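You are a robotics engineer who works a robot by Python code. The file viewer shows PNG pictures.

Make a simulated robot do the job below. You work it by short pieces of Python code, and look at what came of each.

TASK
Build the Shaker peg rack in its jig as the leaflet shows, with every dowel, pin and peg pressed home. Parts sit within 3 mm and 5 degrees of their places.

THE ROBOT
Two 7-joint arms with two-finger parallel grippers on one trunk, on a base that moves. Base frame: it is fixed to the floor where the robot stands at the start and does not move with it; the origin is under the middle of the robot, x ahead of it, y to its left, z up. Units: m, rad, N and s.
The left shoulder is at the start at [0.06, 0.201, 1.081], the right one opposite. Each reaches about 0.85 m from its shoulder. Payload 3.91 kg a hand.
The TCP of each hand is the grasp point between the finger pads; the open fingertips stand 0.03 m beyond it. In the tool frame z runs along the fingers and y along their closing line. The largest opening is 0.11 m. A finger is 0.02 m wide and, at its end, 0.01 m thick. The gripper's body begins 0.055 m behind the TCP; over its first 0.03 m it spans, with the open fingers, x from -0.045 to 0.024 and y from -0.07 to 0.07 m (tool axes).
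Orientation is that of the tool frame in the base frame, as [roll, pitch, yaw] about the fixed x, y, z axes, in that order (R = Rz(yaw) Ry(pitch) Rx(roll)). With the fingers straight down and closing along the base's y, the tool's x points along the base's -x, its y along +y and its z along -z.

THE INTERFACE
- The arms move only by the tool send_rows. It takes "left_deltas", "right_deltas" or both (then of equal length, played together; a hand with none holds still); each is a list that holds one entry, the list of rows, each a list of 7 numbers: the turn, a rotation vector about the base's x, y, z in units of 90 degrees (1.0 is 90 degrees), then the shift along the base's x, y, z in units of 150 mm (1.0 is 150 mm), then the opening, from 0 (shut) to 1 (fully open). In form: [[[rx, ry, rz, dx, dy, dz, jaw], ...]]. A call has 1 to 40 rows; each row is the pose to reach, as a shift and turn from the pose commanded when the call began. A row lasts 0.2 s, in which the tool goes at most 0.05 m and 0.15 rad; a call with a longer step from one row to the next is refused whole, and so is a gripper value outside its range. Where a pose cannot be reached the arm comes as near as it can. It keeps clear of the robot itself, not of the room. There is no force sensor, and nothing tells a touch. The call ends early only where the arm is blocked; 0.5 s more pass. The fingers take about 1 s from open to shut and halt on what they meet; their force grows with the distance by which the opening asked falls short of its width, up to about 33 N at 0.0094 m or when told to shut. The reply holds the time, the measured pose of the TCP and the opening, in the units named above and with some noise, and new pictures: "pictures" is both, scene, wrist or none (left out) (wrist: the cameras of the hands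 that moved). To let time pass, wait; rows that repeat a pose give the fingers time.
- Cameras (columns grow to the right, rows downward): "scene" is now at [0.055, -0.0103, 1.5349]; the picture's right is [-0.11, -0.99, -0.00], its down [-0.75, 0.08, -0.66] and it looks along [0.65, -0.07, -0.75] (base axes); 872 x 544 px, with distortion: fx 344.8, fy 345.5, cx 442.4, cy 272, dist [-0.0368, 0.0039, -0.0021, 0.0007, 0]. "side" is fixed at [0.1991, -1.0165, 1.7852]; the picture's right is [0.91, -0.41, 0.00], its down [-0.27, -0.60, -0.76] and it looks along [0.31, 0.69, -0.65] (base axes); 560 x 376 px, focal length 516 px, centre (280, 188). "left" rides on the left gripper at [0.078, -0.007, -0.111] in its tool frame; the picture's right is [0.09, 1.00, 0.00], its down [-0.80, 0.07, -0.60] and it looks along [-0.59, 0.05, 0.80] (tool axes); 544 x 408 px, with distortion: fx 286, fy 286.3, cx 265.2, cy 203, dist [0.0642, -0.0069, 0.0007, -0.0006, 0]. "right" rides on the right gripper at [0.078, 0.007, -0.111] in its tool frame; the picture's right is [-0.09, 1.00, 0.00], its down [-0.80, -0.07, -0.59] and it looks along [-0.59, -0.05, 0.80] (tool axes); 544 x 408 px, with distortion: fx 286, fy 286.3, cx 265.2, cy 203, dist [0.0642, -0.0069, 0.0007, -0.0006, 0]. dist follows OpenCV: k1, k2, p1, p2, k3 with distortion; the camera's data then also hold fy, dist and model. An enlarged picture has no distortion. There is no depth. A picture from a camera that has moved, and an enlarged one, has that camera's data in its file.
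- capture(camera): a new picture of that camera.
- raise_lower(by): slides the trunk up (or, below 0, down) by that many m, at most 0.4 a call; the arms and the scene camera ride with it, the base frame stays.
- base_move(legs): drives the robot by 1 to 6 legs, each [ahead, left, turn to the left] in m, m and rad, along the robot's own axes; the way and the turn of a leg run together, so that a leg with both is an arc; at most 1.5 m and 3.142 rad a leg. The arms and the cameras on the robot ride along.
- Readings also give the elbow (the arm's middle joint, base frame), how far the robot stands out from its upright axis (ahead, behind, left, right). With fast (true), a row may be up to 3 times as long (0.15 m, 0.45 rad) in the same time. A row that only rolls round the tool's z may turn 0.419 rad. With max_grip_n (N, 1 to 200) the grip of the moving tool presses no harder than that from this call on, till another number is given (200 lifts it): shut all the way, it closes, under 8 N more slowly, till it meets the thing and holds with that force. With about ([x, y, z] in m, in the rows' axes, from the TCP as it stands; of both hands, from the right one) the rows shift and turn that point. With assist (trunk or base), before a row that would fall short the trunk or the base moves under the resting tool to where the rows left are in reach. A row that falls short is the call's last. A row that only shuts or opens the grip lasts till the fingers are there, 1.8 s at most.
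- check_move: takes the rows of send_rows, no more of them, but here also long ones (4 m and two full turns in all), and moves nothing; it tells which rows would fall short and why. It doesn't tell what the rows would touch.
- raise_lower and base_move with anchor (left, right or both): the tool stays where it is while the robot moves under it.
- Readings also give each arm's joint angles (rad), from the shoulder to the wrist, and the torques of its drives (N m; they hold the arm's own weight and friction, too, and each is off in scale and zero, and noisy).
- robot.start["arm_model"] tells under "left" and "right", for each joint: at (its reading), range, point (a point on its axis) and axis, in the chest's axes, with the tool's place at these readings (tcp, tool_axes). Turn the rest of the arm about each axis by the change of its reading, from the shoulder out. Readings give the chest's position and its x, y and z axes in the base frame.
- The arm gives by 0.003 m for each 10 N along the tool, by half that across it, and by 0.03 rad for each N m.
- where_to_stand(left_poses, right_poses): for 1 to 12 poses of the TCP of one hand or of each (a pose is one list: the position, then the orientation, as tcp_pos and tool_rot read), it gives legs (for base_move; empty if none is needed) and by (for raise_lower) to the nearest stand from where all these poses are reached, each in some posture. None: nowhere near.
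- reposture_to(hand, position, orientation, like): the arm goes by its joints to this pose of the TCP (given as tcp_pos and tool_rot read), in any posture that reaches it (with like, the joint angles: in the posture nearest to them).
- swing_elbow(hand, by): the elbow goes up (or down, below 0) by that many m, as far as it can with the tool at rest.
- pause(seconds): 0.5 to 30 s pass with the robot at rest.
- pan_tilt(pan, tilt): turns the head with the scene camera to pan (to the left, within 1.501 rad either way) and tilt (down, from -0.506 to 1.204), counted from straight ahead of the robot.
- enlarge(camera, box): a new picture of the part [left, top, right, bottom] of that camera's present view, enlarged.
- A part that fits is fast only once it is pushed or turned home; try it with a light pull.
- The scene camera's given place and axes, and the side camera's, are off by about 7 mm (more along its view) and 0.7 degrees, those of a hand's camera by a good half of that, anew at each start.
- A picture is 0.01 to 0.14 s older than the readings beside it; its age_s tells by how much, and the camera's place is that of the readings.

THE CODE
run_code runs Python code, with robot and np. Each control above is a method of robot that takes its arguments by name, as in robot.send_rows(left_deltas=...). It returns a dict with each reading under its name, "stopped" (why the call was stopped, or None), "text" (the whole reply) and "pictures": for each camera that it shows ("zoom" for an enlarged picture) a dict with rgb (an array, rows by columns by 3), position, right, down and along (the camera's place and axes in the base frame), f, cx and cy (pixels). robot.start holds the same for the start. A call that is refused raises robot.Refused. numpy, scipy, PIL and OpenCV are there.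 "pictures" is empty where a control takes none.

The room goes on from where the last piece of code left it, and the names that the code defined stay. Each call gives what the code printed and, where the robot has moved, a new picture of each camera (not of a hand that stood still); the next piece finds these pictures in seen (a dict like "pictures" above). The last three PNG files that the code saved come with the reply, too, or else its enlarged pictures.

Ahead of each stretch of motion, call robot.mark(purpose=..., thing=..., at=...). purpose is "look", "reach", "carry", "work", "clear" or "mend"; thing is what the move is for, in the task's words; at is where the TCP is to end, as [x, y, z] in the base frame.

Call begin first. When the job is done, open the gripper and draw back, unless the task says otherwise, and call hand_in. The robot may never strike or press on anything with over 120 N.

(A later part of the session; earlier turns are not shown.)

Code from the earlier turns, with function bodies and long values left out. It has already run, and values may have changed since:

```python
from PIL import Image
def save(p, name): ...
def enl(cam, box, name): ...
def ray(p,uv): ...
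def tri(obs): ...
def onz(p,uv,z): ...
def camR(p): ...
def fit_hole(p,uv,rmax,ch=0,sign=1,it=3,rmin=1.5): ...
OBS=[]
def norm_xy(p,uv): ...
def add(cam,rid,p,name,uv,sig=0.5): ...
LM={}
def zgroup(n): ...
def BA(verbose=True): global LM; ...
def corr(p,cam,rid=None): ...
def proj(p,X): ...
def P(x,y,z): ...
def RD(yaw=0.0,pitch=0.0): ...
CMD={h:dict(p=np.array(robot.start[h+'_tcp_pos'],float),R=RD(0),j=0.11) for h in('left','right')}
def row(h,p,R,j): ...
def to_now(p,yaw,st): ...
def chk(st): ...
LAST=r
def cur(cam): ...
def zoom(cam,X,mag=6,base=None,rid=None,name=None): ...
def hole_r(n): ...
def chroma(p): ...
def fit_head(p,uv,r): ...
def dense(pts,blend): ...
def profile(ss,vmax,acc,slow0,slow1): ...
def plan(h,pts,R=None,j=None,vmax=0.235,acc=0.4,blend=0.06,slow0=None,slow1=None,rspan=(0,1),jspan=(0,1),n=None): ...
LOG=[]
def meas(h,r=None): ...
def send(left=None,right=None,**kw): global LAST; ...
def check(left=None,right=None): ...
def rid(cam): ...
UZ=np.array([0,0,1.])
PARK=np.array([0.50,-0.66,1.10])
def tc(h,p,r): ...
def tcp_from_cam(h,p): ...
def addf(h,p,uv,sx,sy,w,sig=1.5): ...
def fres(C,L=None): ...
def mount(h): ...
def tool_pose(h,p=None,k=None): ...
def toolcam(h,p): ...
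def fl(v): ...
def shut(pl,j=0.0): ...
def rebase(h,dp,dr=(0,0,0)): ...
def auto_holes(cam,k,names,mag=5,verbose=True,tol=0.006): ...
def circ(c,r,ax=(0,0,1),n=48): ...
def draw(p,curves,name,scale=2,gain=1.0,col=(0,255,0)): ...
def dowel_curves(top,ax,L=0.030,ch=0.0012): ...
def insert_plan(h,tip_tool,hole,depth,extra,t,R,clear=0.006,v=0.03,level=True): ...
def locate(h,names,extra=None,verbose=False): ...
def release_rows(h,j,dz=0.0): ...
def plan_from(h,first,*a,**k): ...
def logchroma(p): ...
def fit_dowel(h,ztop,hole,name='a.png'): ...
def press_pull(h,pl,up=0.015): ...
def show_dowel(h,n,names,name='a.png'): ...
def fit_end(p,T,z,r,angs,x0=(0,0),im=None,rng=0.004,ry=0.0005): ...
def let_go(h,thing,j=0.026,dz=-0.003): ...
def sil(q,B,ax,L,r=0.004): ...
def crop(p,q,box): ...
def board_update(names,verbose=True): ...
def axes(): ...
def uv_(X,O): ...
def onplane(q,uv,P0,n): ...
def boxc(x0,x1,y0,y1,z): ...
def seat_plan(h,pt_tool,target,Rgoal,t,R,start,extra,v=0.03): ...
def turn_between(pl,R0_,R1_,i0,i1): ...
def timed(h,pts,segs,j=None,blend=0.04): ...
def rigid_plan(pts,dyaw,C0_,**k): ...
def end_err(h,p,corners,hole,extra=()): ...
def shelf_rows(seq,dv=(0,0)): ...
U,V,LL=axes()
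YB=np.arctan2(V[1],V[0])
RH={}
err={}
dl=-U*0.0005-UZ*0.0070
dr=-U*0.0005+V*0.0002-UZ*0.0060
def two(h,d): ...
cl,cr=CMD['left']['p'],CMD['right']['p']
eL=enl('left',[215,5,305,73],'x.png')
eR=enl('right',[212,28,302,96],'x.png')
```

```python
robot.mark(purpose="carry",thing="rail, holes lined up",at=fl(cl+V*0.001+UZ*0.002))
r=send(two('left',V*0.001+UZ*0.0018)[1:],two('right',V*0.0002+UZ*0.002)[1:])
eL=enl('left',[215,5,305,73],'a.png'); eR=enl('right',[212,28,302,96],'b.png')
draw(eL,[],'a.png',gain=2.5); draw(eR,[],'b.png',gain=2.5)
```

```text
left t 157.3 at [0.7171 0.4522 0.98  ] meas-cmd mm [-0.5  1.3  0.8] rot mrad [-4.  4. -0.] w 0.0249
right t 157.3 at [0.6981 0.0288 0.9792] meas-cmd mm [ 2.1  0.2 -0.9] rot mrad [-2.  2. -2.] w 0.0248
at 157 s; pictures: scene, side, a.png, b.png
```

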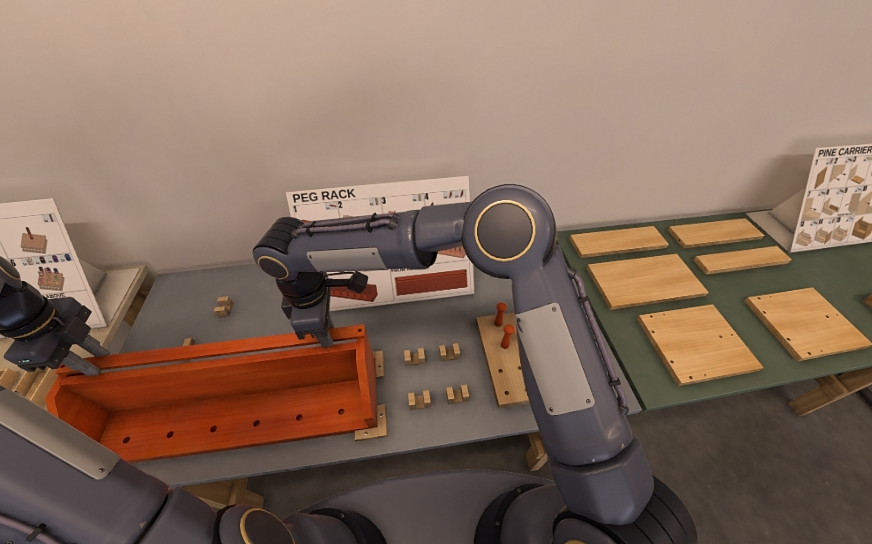

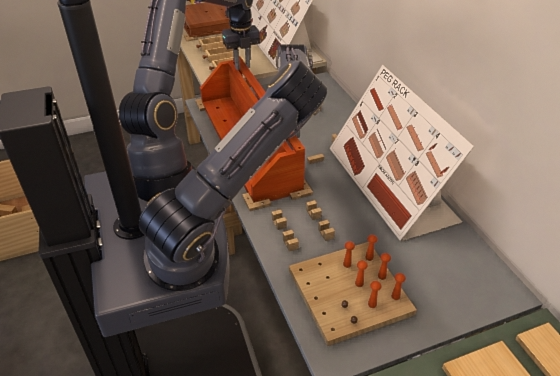

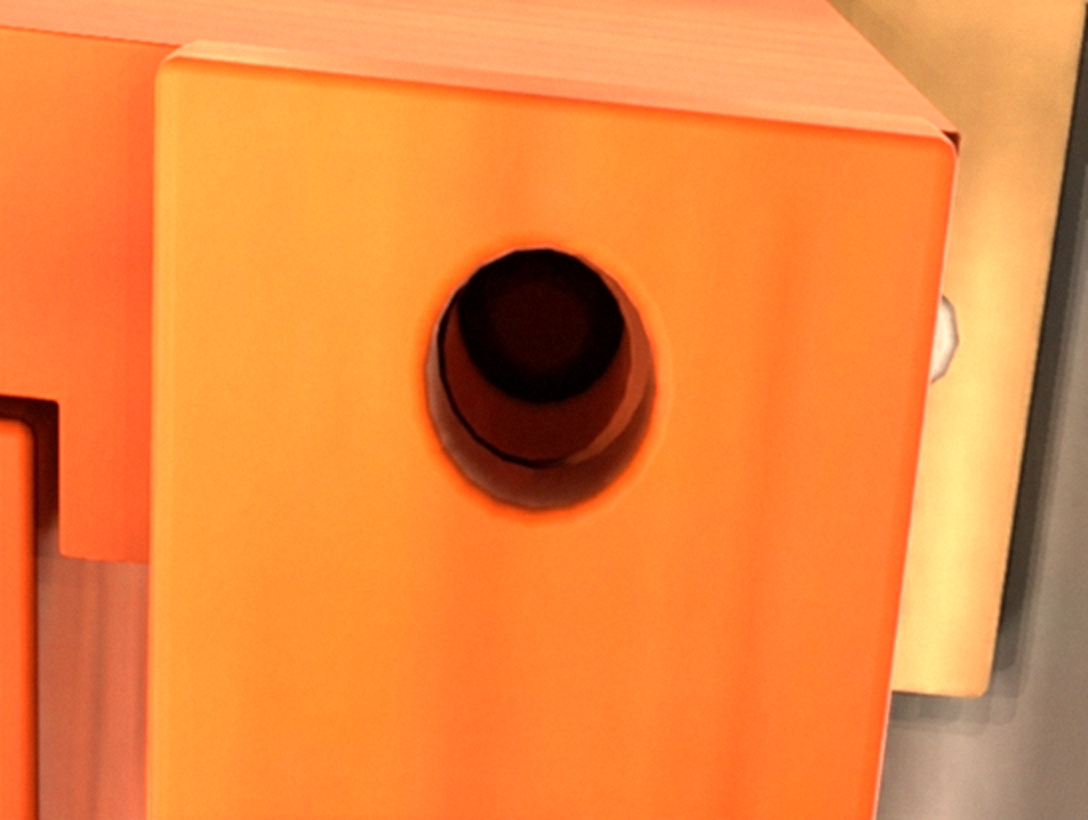

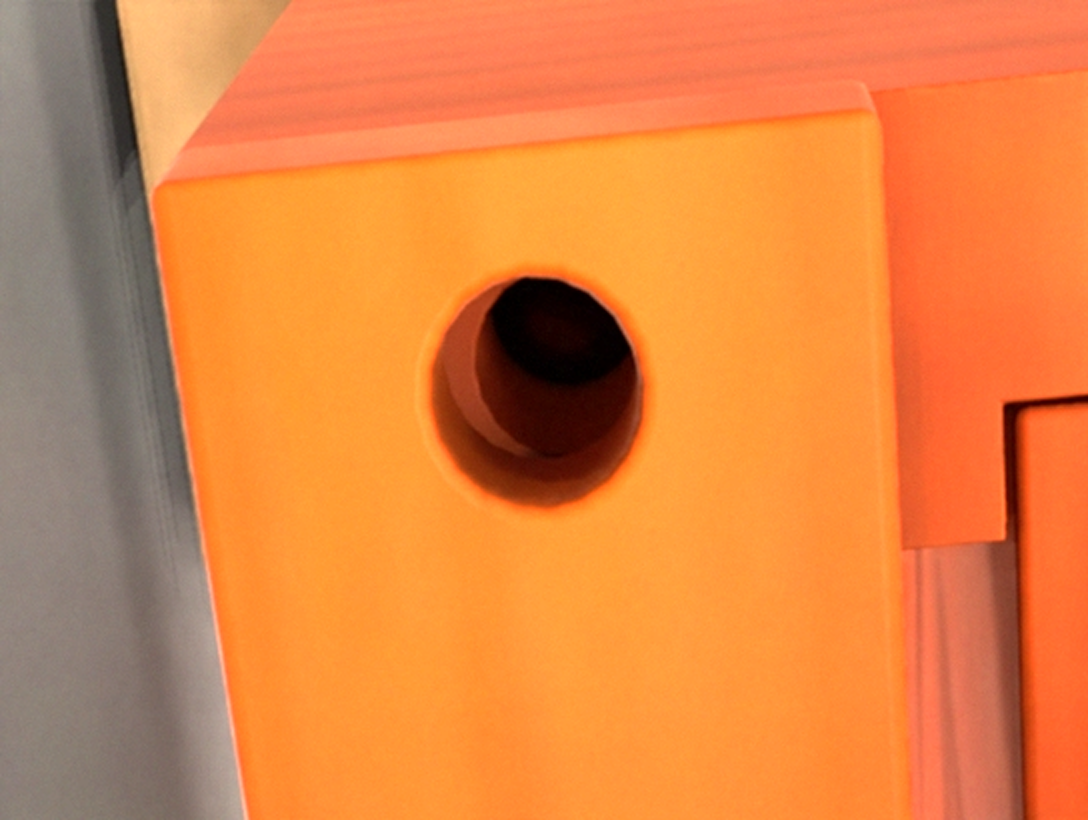

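```python
robot.mark(purpose="clear",thing="rail",at=fl(CMD['left']['p']))
cl,cr=CMD['left'],CMD['right']
send([(cl['p'],cl['R'],0.0),(cl['p'],cl['R'],0.042)],[(cr['p']-V*0.0004,cr['R'],0.0),(cr['p']-V*0.0004,cr['R'],0.042)])
eL=enl('left',[215,5,305,73],'a.png'); eR=enl('right',[212,28,302,96],'b.png')
Image.fromarray(np.clip(np.hstack([eL['rgb'],eR['rgb']])*2.3,0,255).astype(np.uint8)).save('a.png')
def rev(base,prof,ax=(0,0,1)): return [circ(np.array(base)+np.array(ax)*z,r,ax) for z,r in prof]
p=zoom('side',LM['N1'],20); q=corr(p,'side'); b0=np.r_[LM['N1'][:2],0.8195]
draw(p,[],'b.png',gain=1.8); draw(p,[(q,c) for c in rev(b0,[(0,0.004),(0.003,0.0075),(0.010,0.0075),(0.016,0.004)])],'c.png',gain=1.8)
```

```text
left t 158.4 at [0.7169 0.4524 0.9797] meas-cmd mm [-0.7  1.5  0.5] rot mrad [-4.  4. -0.] w 0.042
right t 158.4 at [0.6978 0.0288 0.9794] meas-cmd mm [ 2.2  0.2 -0.7] rot mrad [ 5.  2. -1.] w 0.0421
at 158 s; pictures: scene, right, left, side, a.png, b.png, c.png
```

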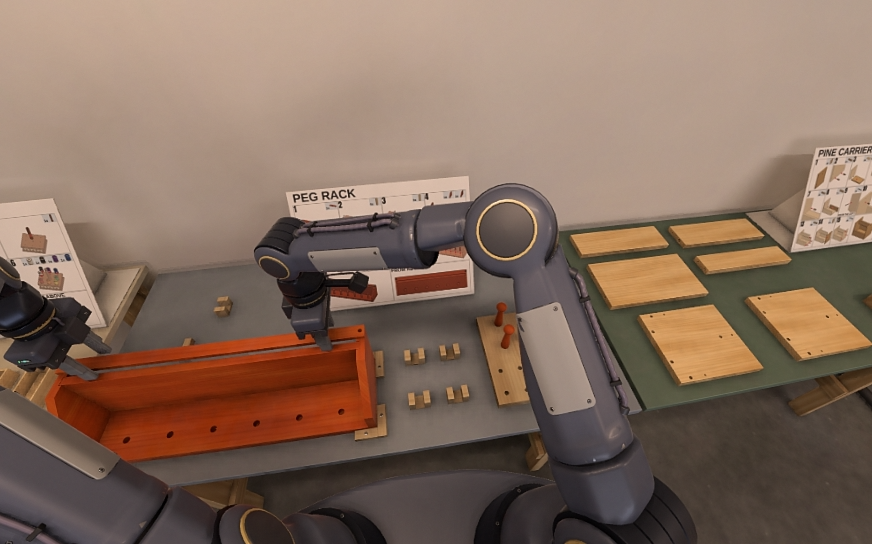

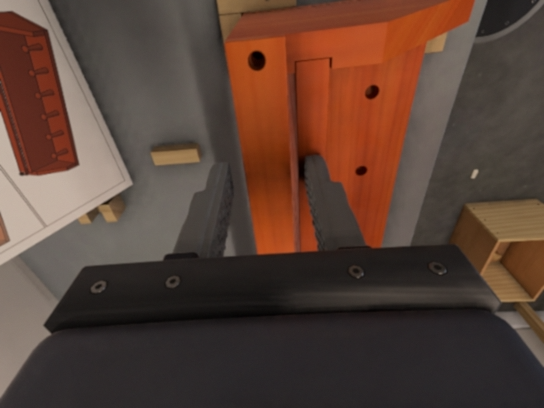

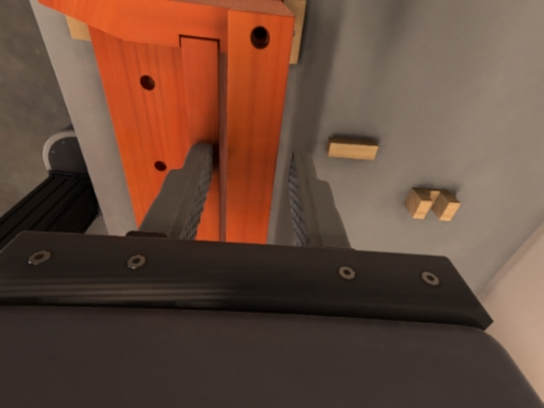

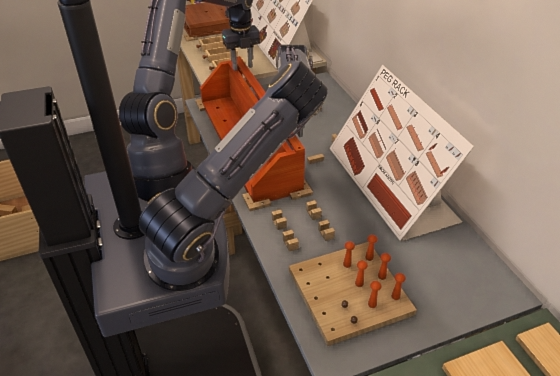

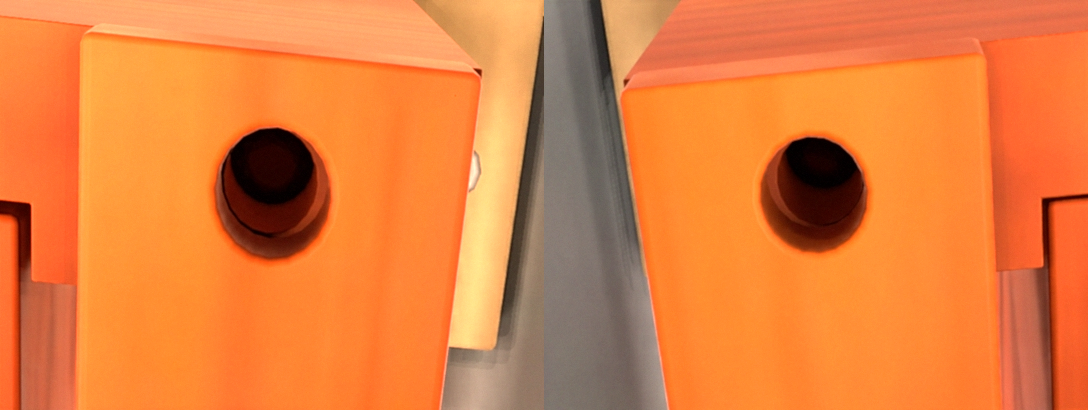

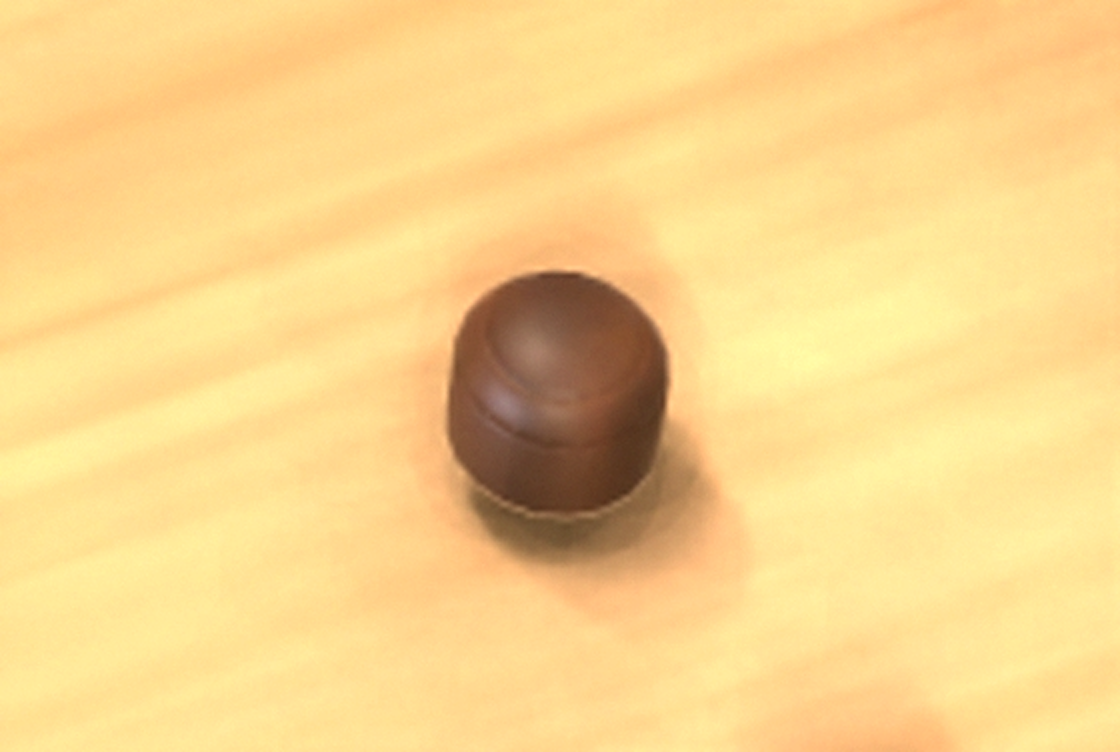

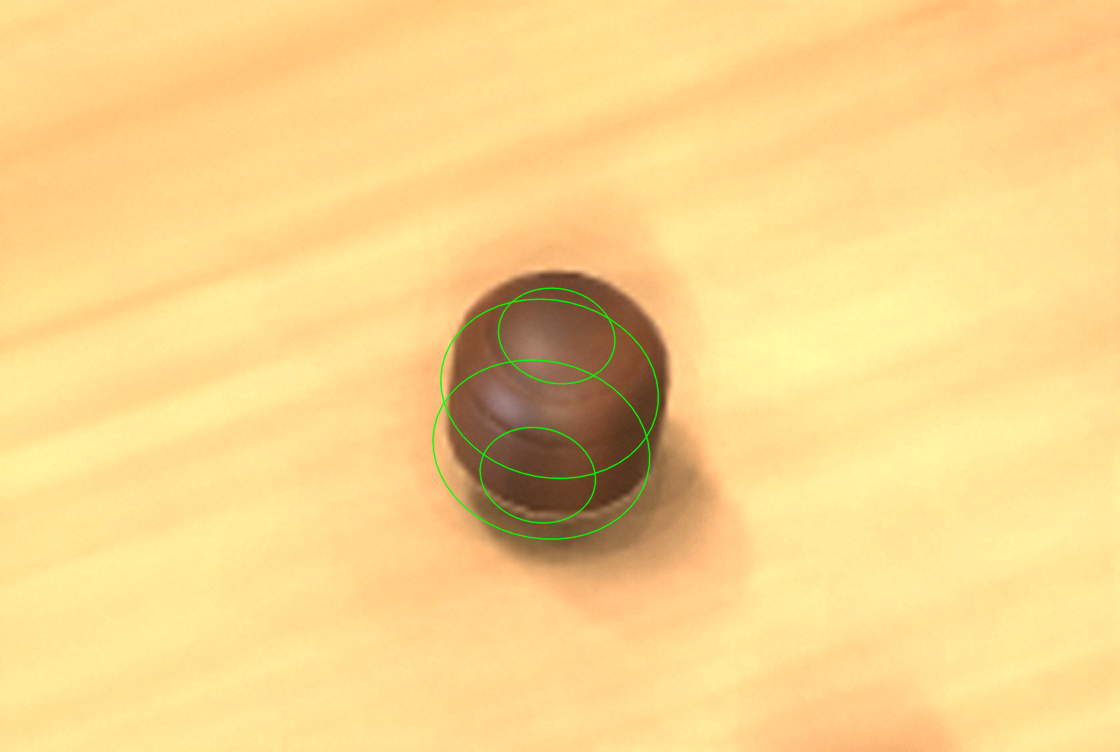

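```python
RB=RD(YB)
cl,cr=CMD['left']['p'],CMD['right']['p']
goal=np.r_[LM['N1'][:2],0.8262+0.03]
pl=plan('left',[[cl[0],cl[1],1.04],[0.65,-0.1,1.04],[goal[0],goal[1],0.99],goal],None,0.032,blend=[0.04,0.1,0.06],slow1=(0.015,0.06),jspan=(0.2,0.6))
pl=turn_between(pl,CMD['left']['R'],RB,3,19)
pr=plan('right',[[cr[0],cr[1],1.05],PARK],None,0.032,blend=0.045,jspan=(0.2,0.6))
pr=turn_between(pr,CMD['right']['R'],RB,3,len(pr)-1)
print(len(pl),len(pr),check(pl,pr))
for a_,b_ in zip(pl,pr+[pr[-1]]*20): print(a_[0],b_[0],round(np.linalg.norm(a_[0]-b_[0]),3))
```

```text
max turn/row 0.10665900984409803
max turn/row 0.1066590098440981
27 20 every row is in reach
[0.7176 0.4509 0.9867] [0.6956 0.0286 0.9876] 0.423
[0.7176 0.4503 1.0092] [0.6956 0.0284 1.0101] 0.422
[0.7149 0.429  1.0373] [0.6915 0.014  1.0432] 0.416
[0.7094 0.3841 1.04  ] [ 0.6796 -0.0277  1.0541] 0.413
[0.7039 0.339  1.04  ] [ 0.6672 -0.0714  1.0573] 0.412
[0.6983 0.2938 1.04  ] [ 0.6548 -0.115   1.0604] 0.412
[0.6928 0.2487 1.04  ] [ 0.6424 -0.1587  1.0636] 0.411
[0.6873 0.2035 1.04  ] [ 0.63   -0.2024  1.0668] 0.411
[0.6817 0.1583 1.04  ] [ 0.6176 -0.246   1.0699] 0.41
[0.6762 0.1132 1.04  ] [ 0.6052 -0.2897  1.0731] 0.41
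[0.6706 0.068  1.04  ] [ 0.5928 -0.3333  1.0763] 0.41
[0.6651 0.0228 1.04  ] [ 0.5804 -0.377   1.0794] 0.411
[ 0.6595 -0.0223  1.0398] [ 0.568  -0.4206  1.0826] 0.411
[ 0.6541 -0.0675  1.0383] [ 0.5556 -0.4643  1.0858] 0.412
[ 0.6488 -0.1126  1.0354] [ 0.5432 -0.508   1.089 ] 0.413
[ 0.6435 -0.1575  1.0309] [ 0.5308 -0.5516  1.0921] 0.414
[ 0.6384 -0.2024  1.0249] [ 0.5184 -0.5953  1.0953] 0.417
[ 0.6334 -0.2471  1.0183] [ 0.5082 -0.6312  1.0979] 0.412
[ 0.6283 -0.2918  1.0117] [ 0.502  -0.6528  1.0995] 0.392
[ 0.6232 -0.3366  1.0051] [ 0.5  -0.66  1.1 ] 0.359
[ 0.6182 -0.3813  0.9984] [ 0.5  -0.66  1.1 ] 0.319
[ 0.6136 -0.4217  0.9797] [ 0.5  -0.66  1.1 ] 0.29
[ 0.6117 -0.4384  0.9385] [ 0.5  -0.66  1.1 ] 0.296
[ 0.6117 -0.4388  0.8996] [ 0.5  -0.66  1.1 ] 0.319
[ 0.6117 -0.4388  0.8757] [ 0.5  -0.66  1.1 ] 0.334
[ 0.6117 -0.4388  0.8633] [ 0.5  -0.66  1.1 ] 0.343
[ 0.6117 -0.4388  0.8562] [ 0.5  -0.66  1.1 ] 0.348
at 158 s; pictures: scene, side
```

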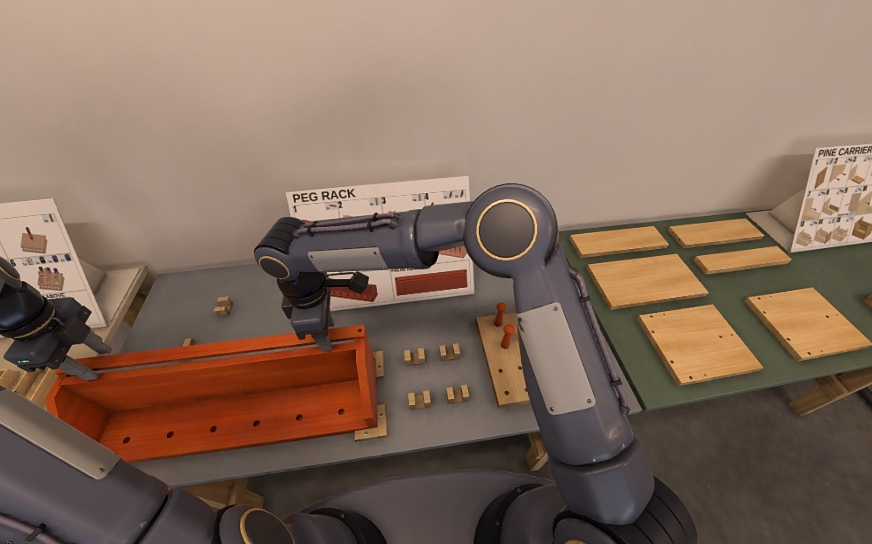

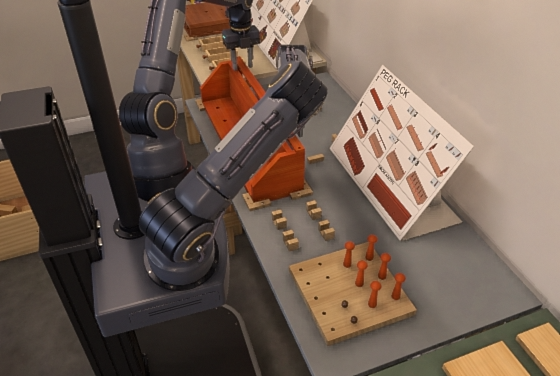

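```python
robot.mark(purpose="reach",thing="left pin",at=fl(goal))
r=send(shut(pl),pr)
t,R=tool_pose('left'); print(t,R.as_euler('xyz')); zt=(t[2]+LAST['left_tcp_pos'][2]+goal[2])/3
board_update(['p1','p2','p6'])
zR=0.9479+0.008
LM['rL']=LM['tL']+UZ*0.008; LM['rR']=LM['tR']+UZ*0.008
n0=len(OBS); o=auto_holes('scene',rid('scene'),['rL','rR']); del OBS[n0:]
for n,(p,c) in o.items(): LM[n]=onz(corr(p,'scene'),c,zR)
g1=enl('left',[100,100,320,240],'a.png'); g2=enl('left',[205,125,300,200],'b.png')
```

```text
left t 165.8 at [ 0.6119 -0.4414  0.8562] meas-cmd mm [ 0.2 -2.6 -0. ] rot mrad [-2.  0. -2.] w 0.0135
right t 165.8 at [ 0.4984 -0.6576  1.1008] meas-cmd mm [-1.6  2.4  0.8] rot mrad [-3. -1. -1.] w 0.0323
[ 0.613  -0.4396  0.8566] [-3.1399 -0.0008  3.0908]
board from ['p1', 'p2'] shift mm [-1.01 -0.31] turn mrad 0.00
scene rL off mm [0.5 0.5] dia 7.76 0.11 1.0 True
scene rR off mm [ 0.7 -0.2] dia 7.84 0.07 1.0 True
at 166 s; pictures: scene, right, left, side, a.png, b.png
```

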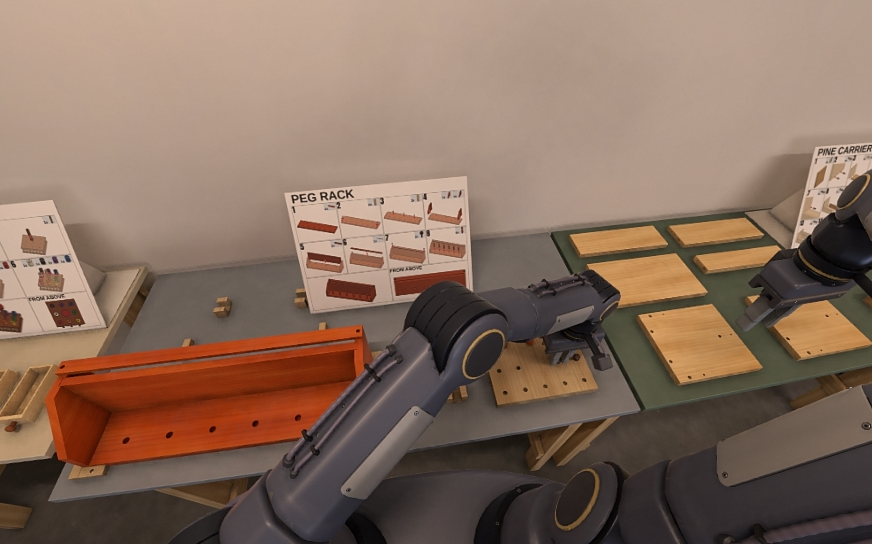

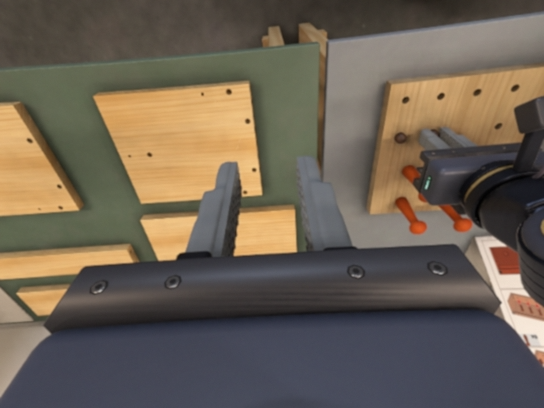

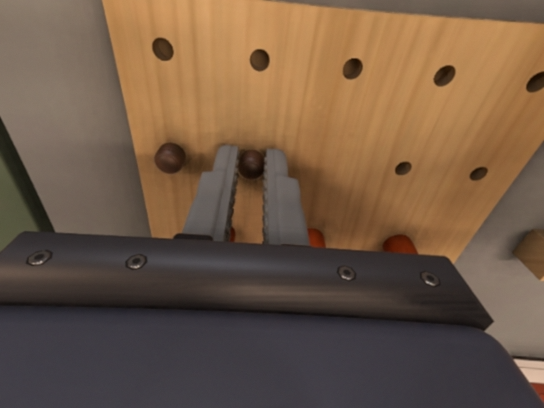

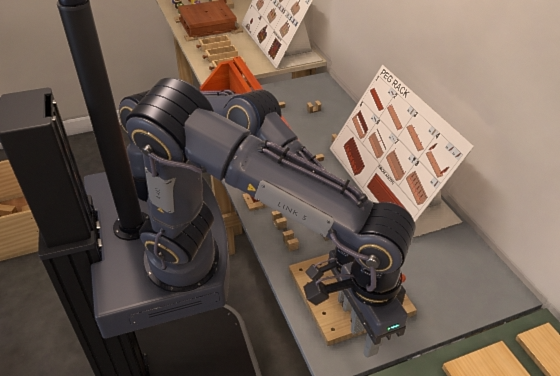

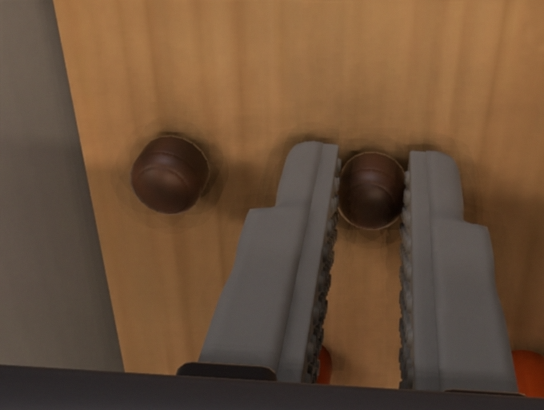

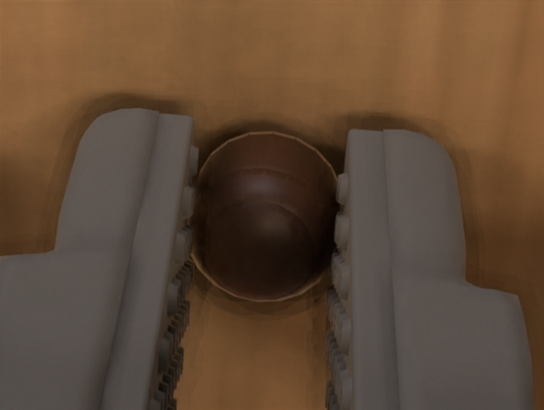

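```python
ZG=zt
c=CMD['left']['p']; hov=LM['rL']+UZ*0.068
pl=plan('left',[[c[0],c[1],1.0],[0.64,-0.12,1.06],[hov[0]-0.004,hov[1]-0.004,1.065],hov],RB,blend=[0.06,0.1,0.035],slow0=(0.012,0.06))
print(len(pl),check(pl))
robot.mark(purpose="carry",thing="left pin",at=fl(hov))
send(pl)
t,R=locate('left',['rL','p1','p2'],verbose=True)
p=zoom('left',t+R.apply([0,0,0.045]),6); g2=p; draw(p,[],'a.png',gain=1.8)
s_=zoom('side',t+R.apply([0,0,0.045]),16); draw(s_,[],'b.png',gain=1.6)
c_=zoom('scene',t+R.apply([0,0,0.045]),16); draw(c_,[],'c.png',scale=1,gain=1.6)
```

```text
28 every row is in reach
left t 172.4 at [0.7227 0.5107 1.0249] meas-cmd mm [ 1.9 -2.1  1. ] rot mrad [ 0. -0. -2.] w 0.0134
left rL off mm [-0.1 -1. ] dia 7.77 0.18 0.83 True
left66 ['rL'] fix [ 0.8  0.1  0.  -0.1  0.7  0.2] res 0.1 tcp [0.7224 0.5116 1.0235] [ 3.1411 -0.0003  3.0913]
at 172 s; pictures: scene, left, side, a.png, b.png, c.png
```

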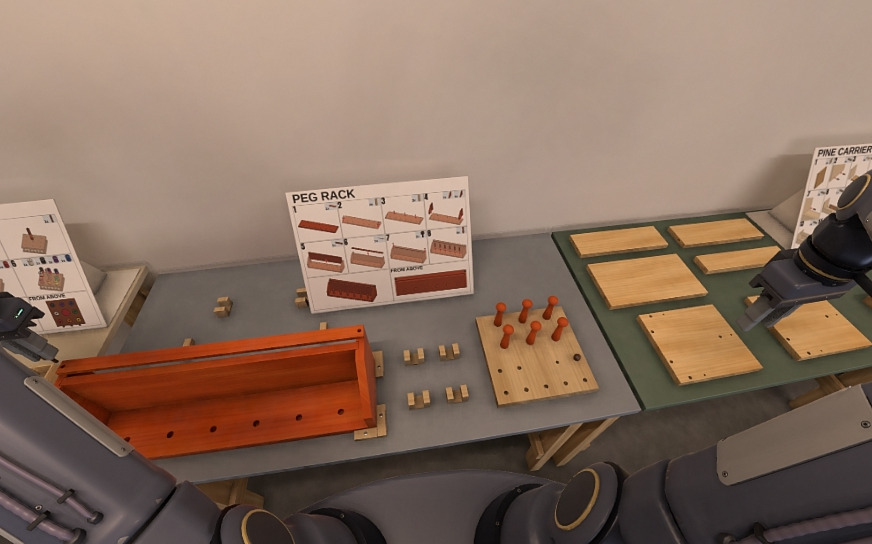

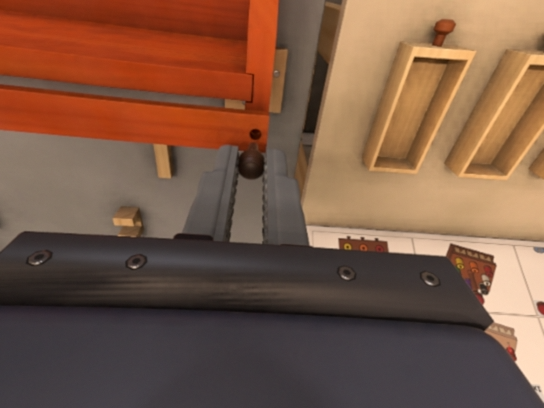

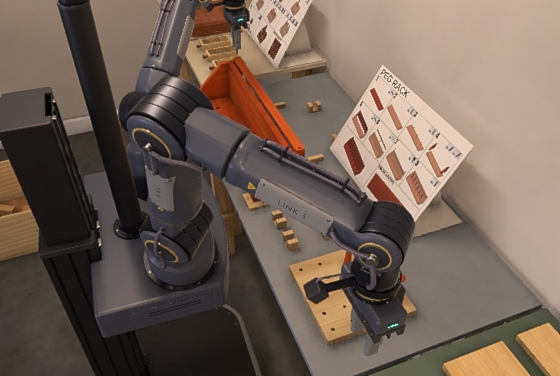

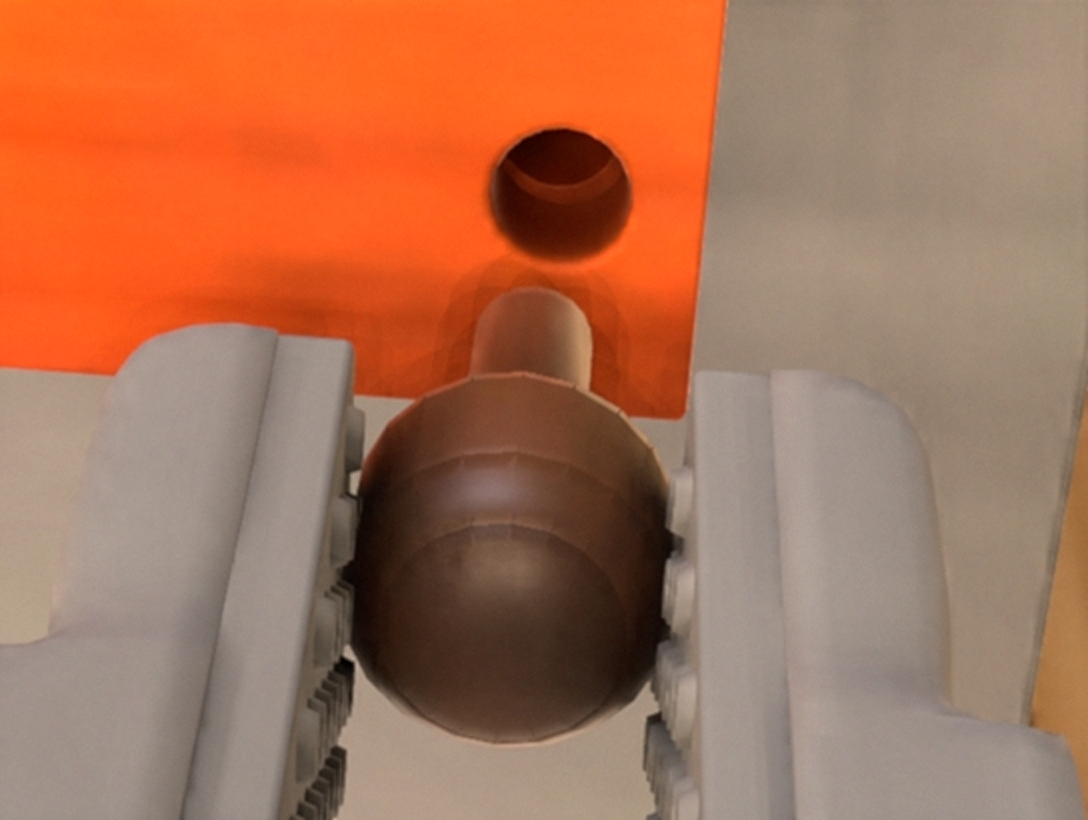

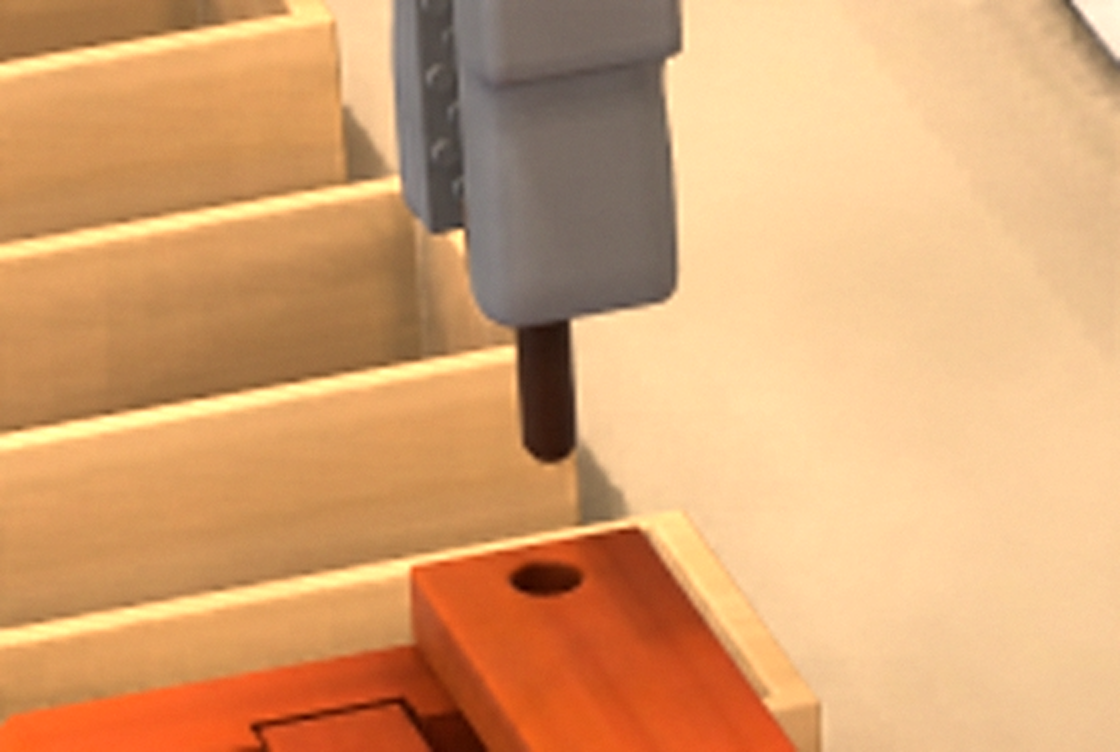

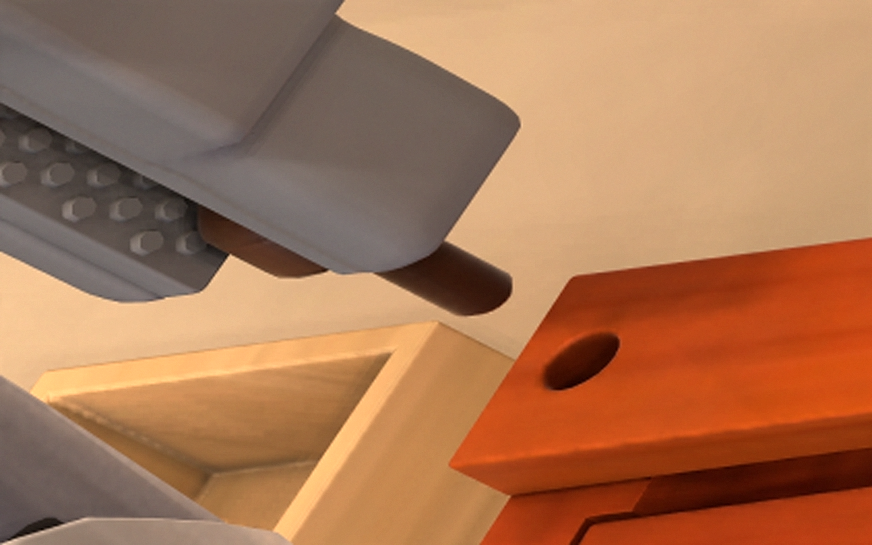

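```python
def anchored(q,uv,X):
    o,d=ray(q,uv); q=dict(q); q['position']=X-d*((X-o)@d); return q
h2=lambda uv:((uv[0]-.5)/2,(uv[1]-.5)/2)
Qh=anchored(corr(g2,'left',rid('left')),h2((561,193)),LM['rL']); Qs=anchored(corr(s_,'side'),h2((546,578.5)),LM['rL']); Qc=anchored(corr(c_,'scene'),(581,361),LM['rL'])
X,e=tri([(Qh,h2((532,341))),(Qs,h2((549,444))),(Qc,(486,292))]); print(uv_(X,LM['rL']),e,'tool',R.inv().apply(X-t))
Xt=R.inv().apply(X-t)
def pin_curves(Xc,ax,L=0.0185):
    ax=np.array(ax,float); return [circ(Xc+ax*0.001,0.002,ax),circ(Xc,0.003,ax),circ(Xc-ax*L,0.0075,ax),circ(Xc-ax*(L+0.007),0.0075,ax)]
cv_=pin_curves(X,R.apply([0,0,1]))
draw(g2,[(Qh,c) for c in cv_+[circ(LM['rL']-UZ*0.008,0.00325)]],'a.png',gain=1.8); draw(s_,[(Qs,c) for c in cv_],'b.png',gain=1.6); draw(c_,[(Qc,c) for c in cv_],'c.png',scale=1,gain=1.6)
```

```text
[-1.0669  1.187  15.8357] [0.0001, 0.0003, 0.0002] tool [0.0005 0.0001 0.0518]
at 172 s; pictures: a.png, b.png, c.png
```

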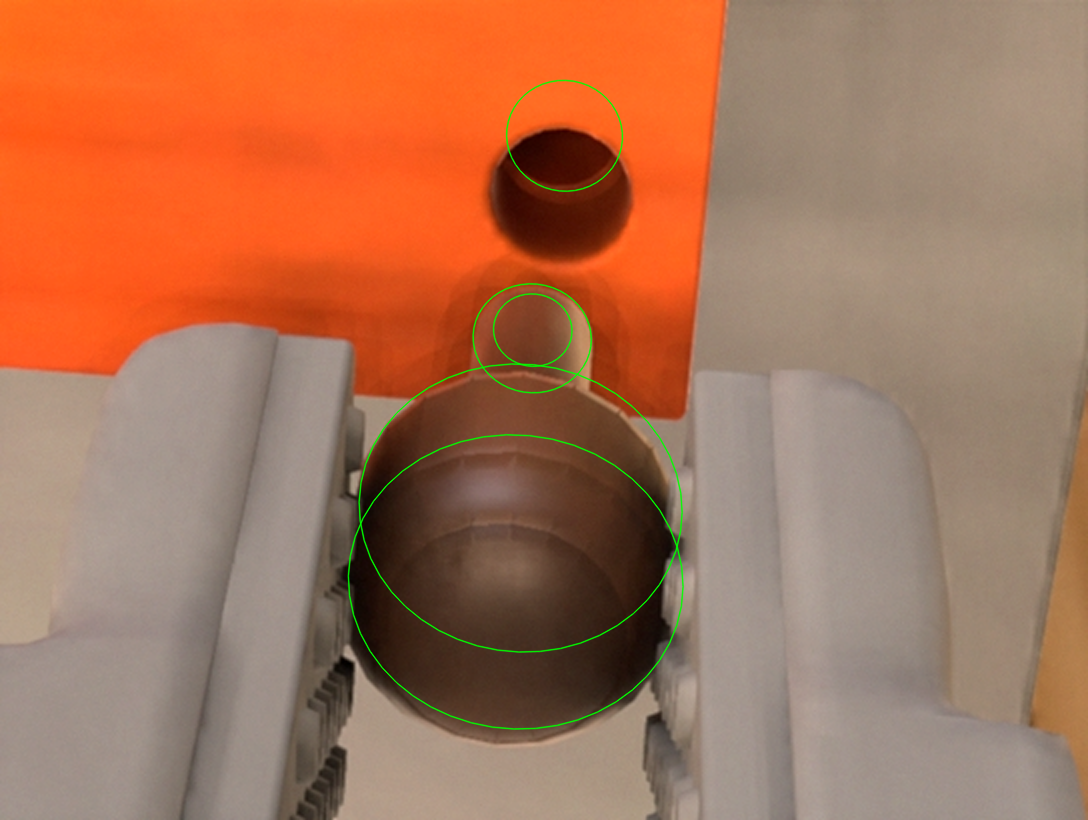

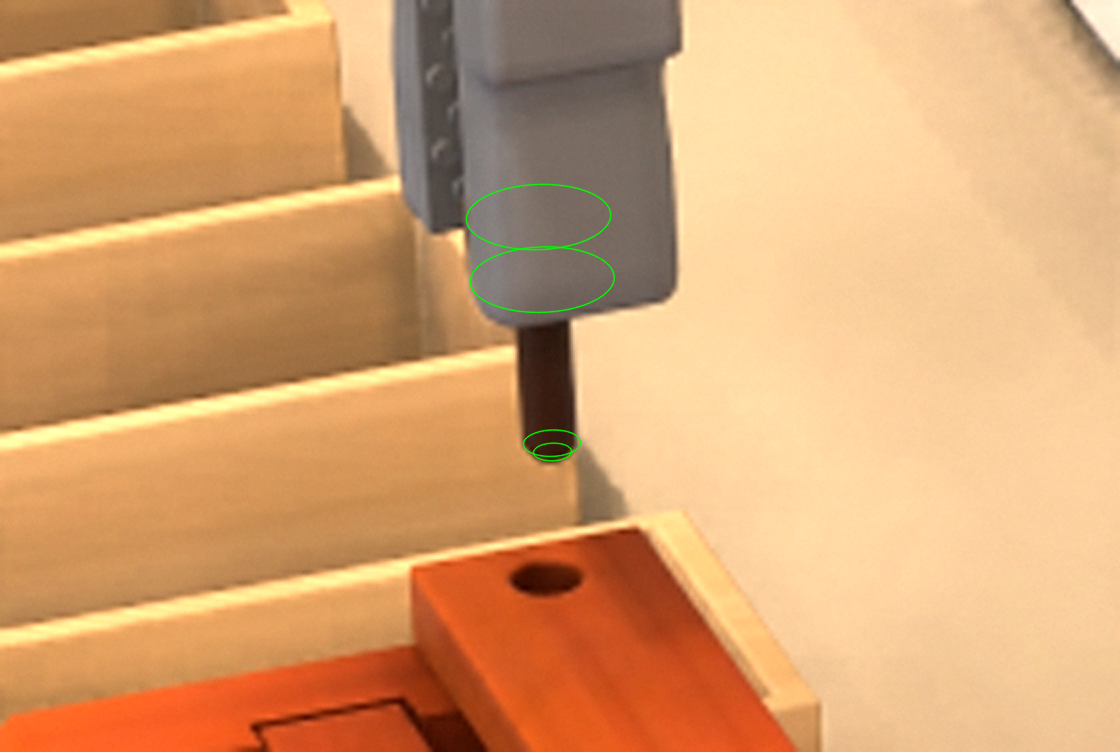

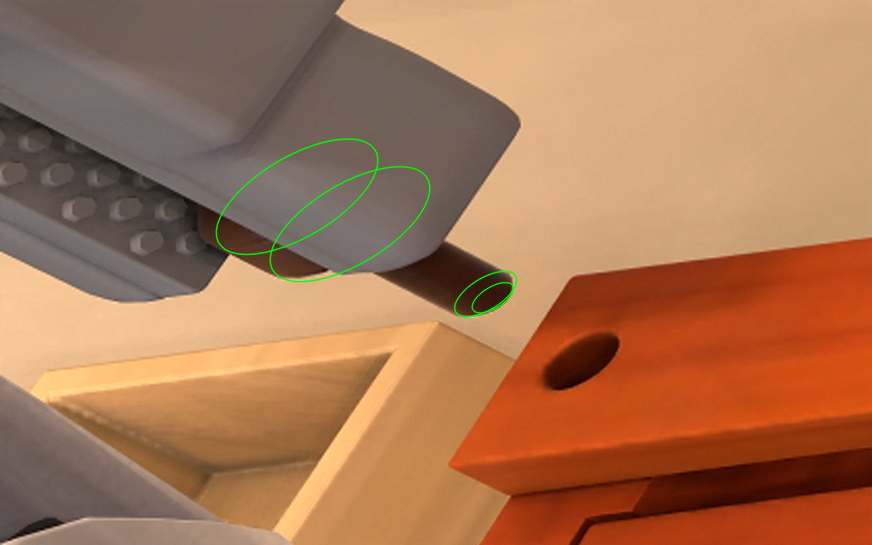

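```python
tipP=Xt+[0,0,0.001]
pl=insert_plan('left',tipP,LM['rL']-V*0.0003,0.020,0.012,t,R,clear=0.003,v=0.025)
robot.mark(purpose="work",thing="left pin, pressed home",at=fl(LM['rL']+UZ*0.033))
r=send(pl); print(r['left_joint torques'],LOG[-2]['left_joint torques'])
t2,R2=tool_pose('left'); print(t2)
p=zoom('left',t2+R2.apply([0,0,0.03]),6); draw(p,[],'a.png',gain=1.8)
s_=zoom('side',LM['rL'],12); draw(s_,[],'b.png',gain=1.6)
c_=zoom('scene',LM['rL'],16); draw(c_,[],'c.png',scale=1,gain=1.6)
```

```text
tip to hole mm [ -1.4   1.2 -14.8]
left t 174.8 at [0.7208 0.513  0.9863] meas-cmd mm [ 1.5 -1.   9.2] rot mrad [ 4. -5. -2.] w 0.0135
[-0.15, -8.25, -0.09, -1.08, -0.26, -0.17, -0.08] [-4.18, -18.87, -0.01, -6.2, -0.06, -0.01, -0.06]
[0.7196 0.5134 0.9872]
at 175 s; pictures: scene, left, side, a.png, b.png, c.png
```

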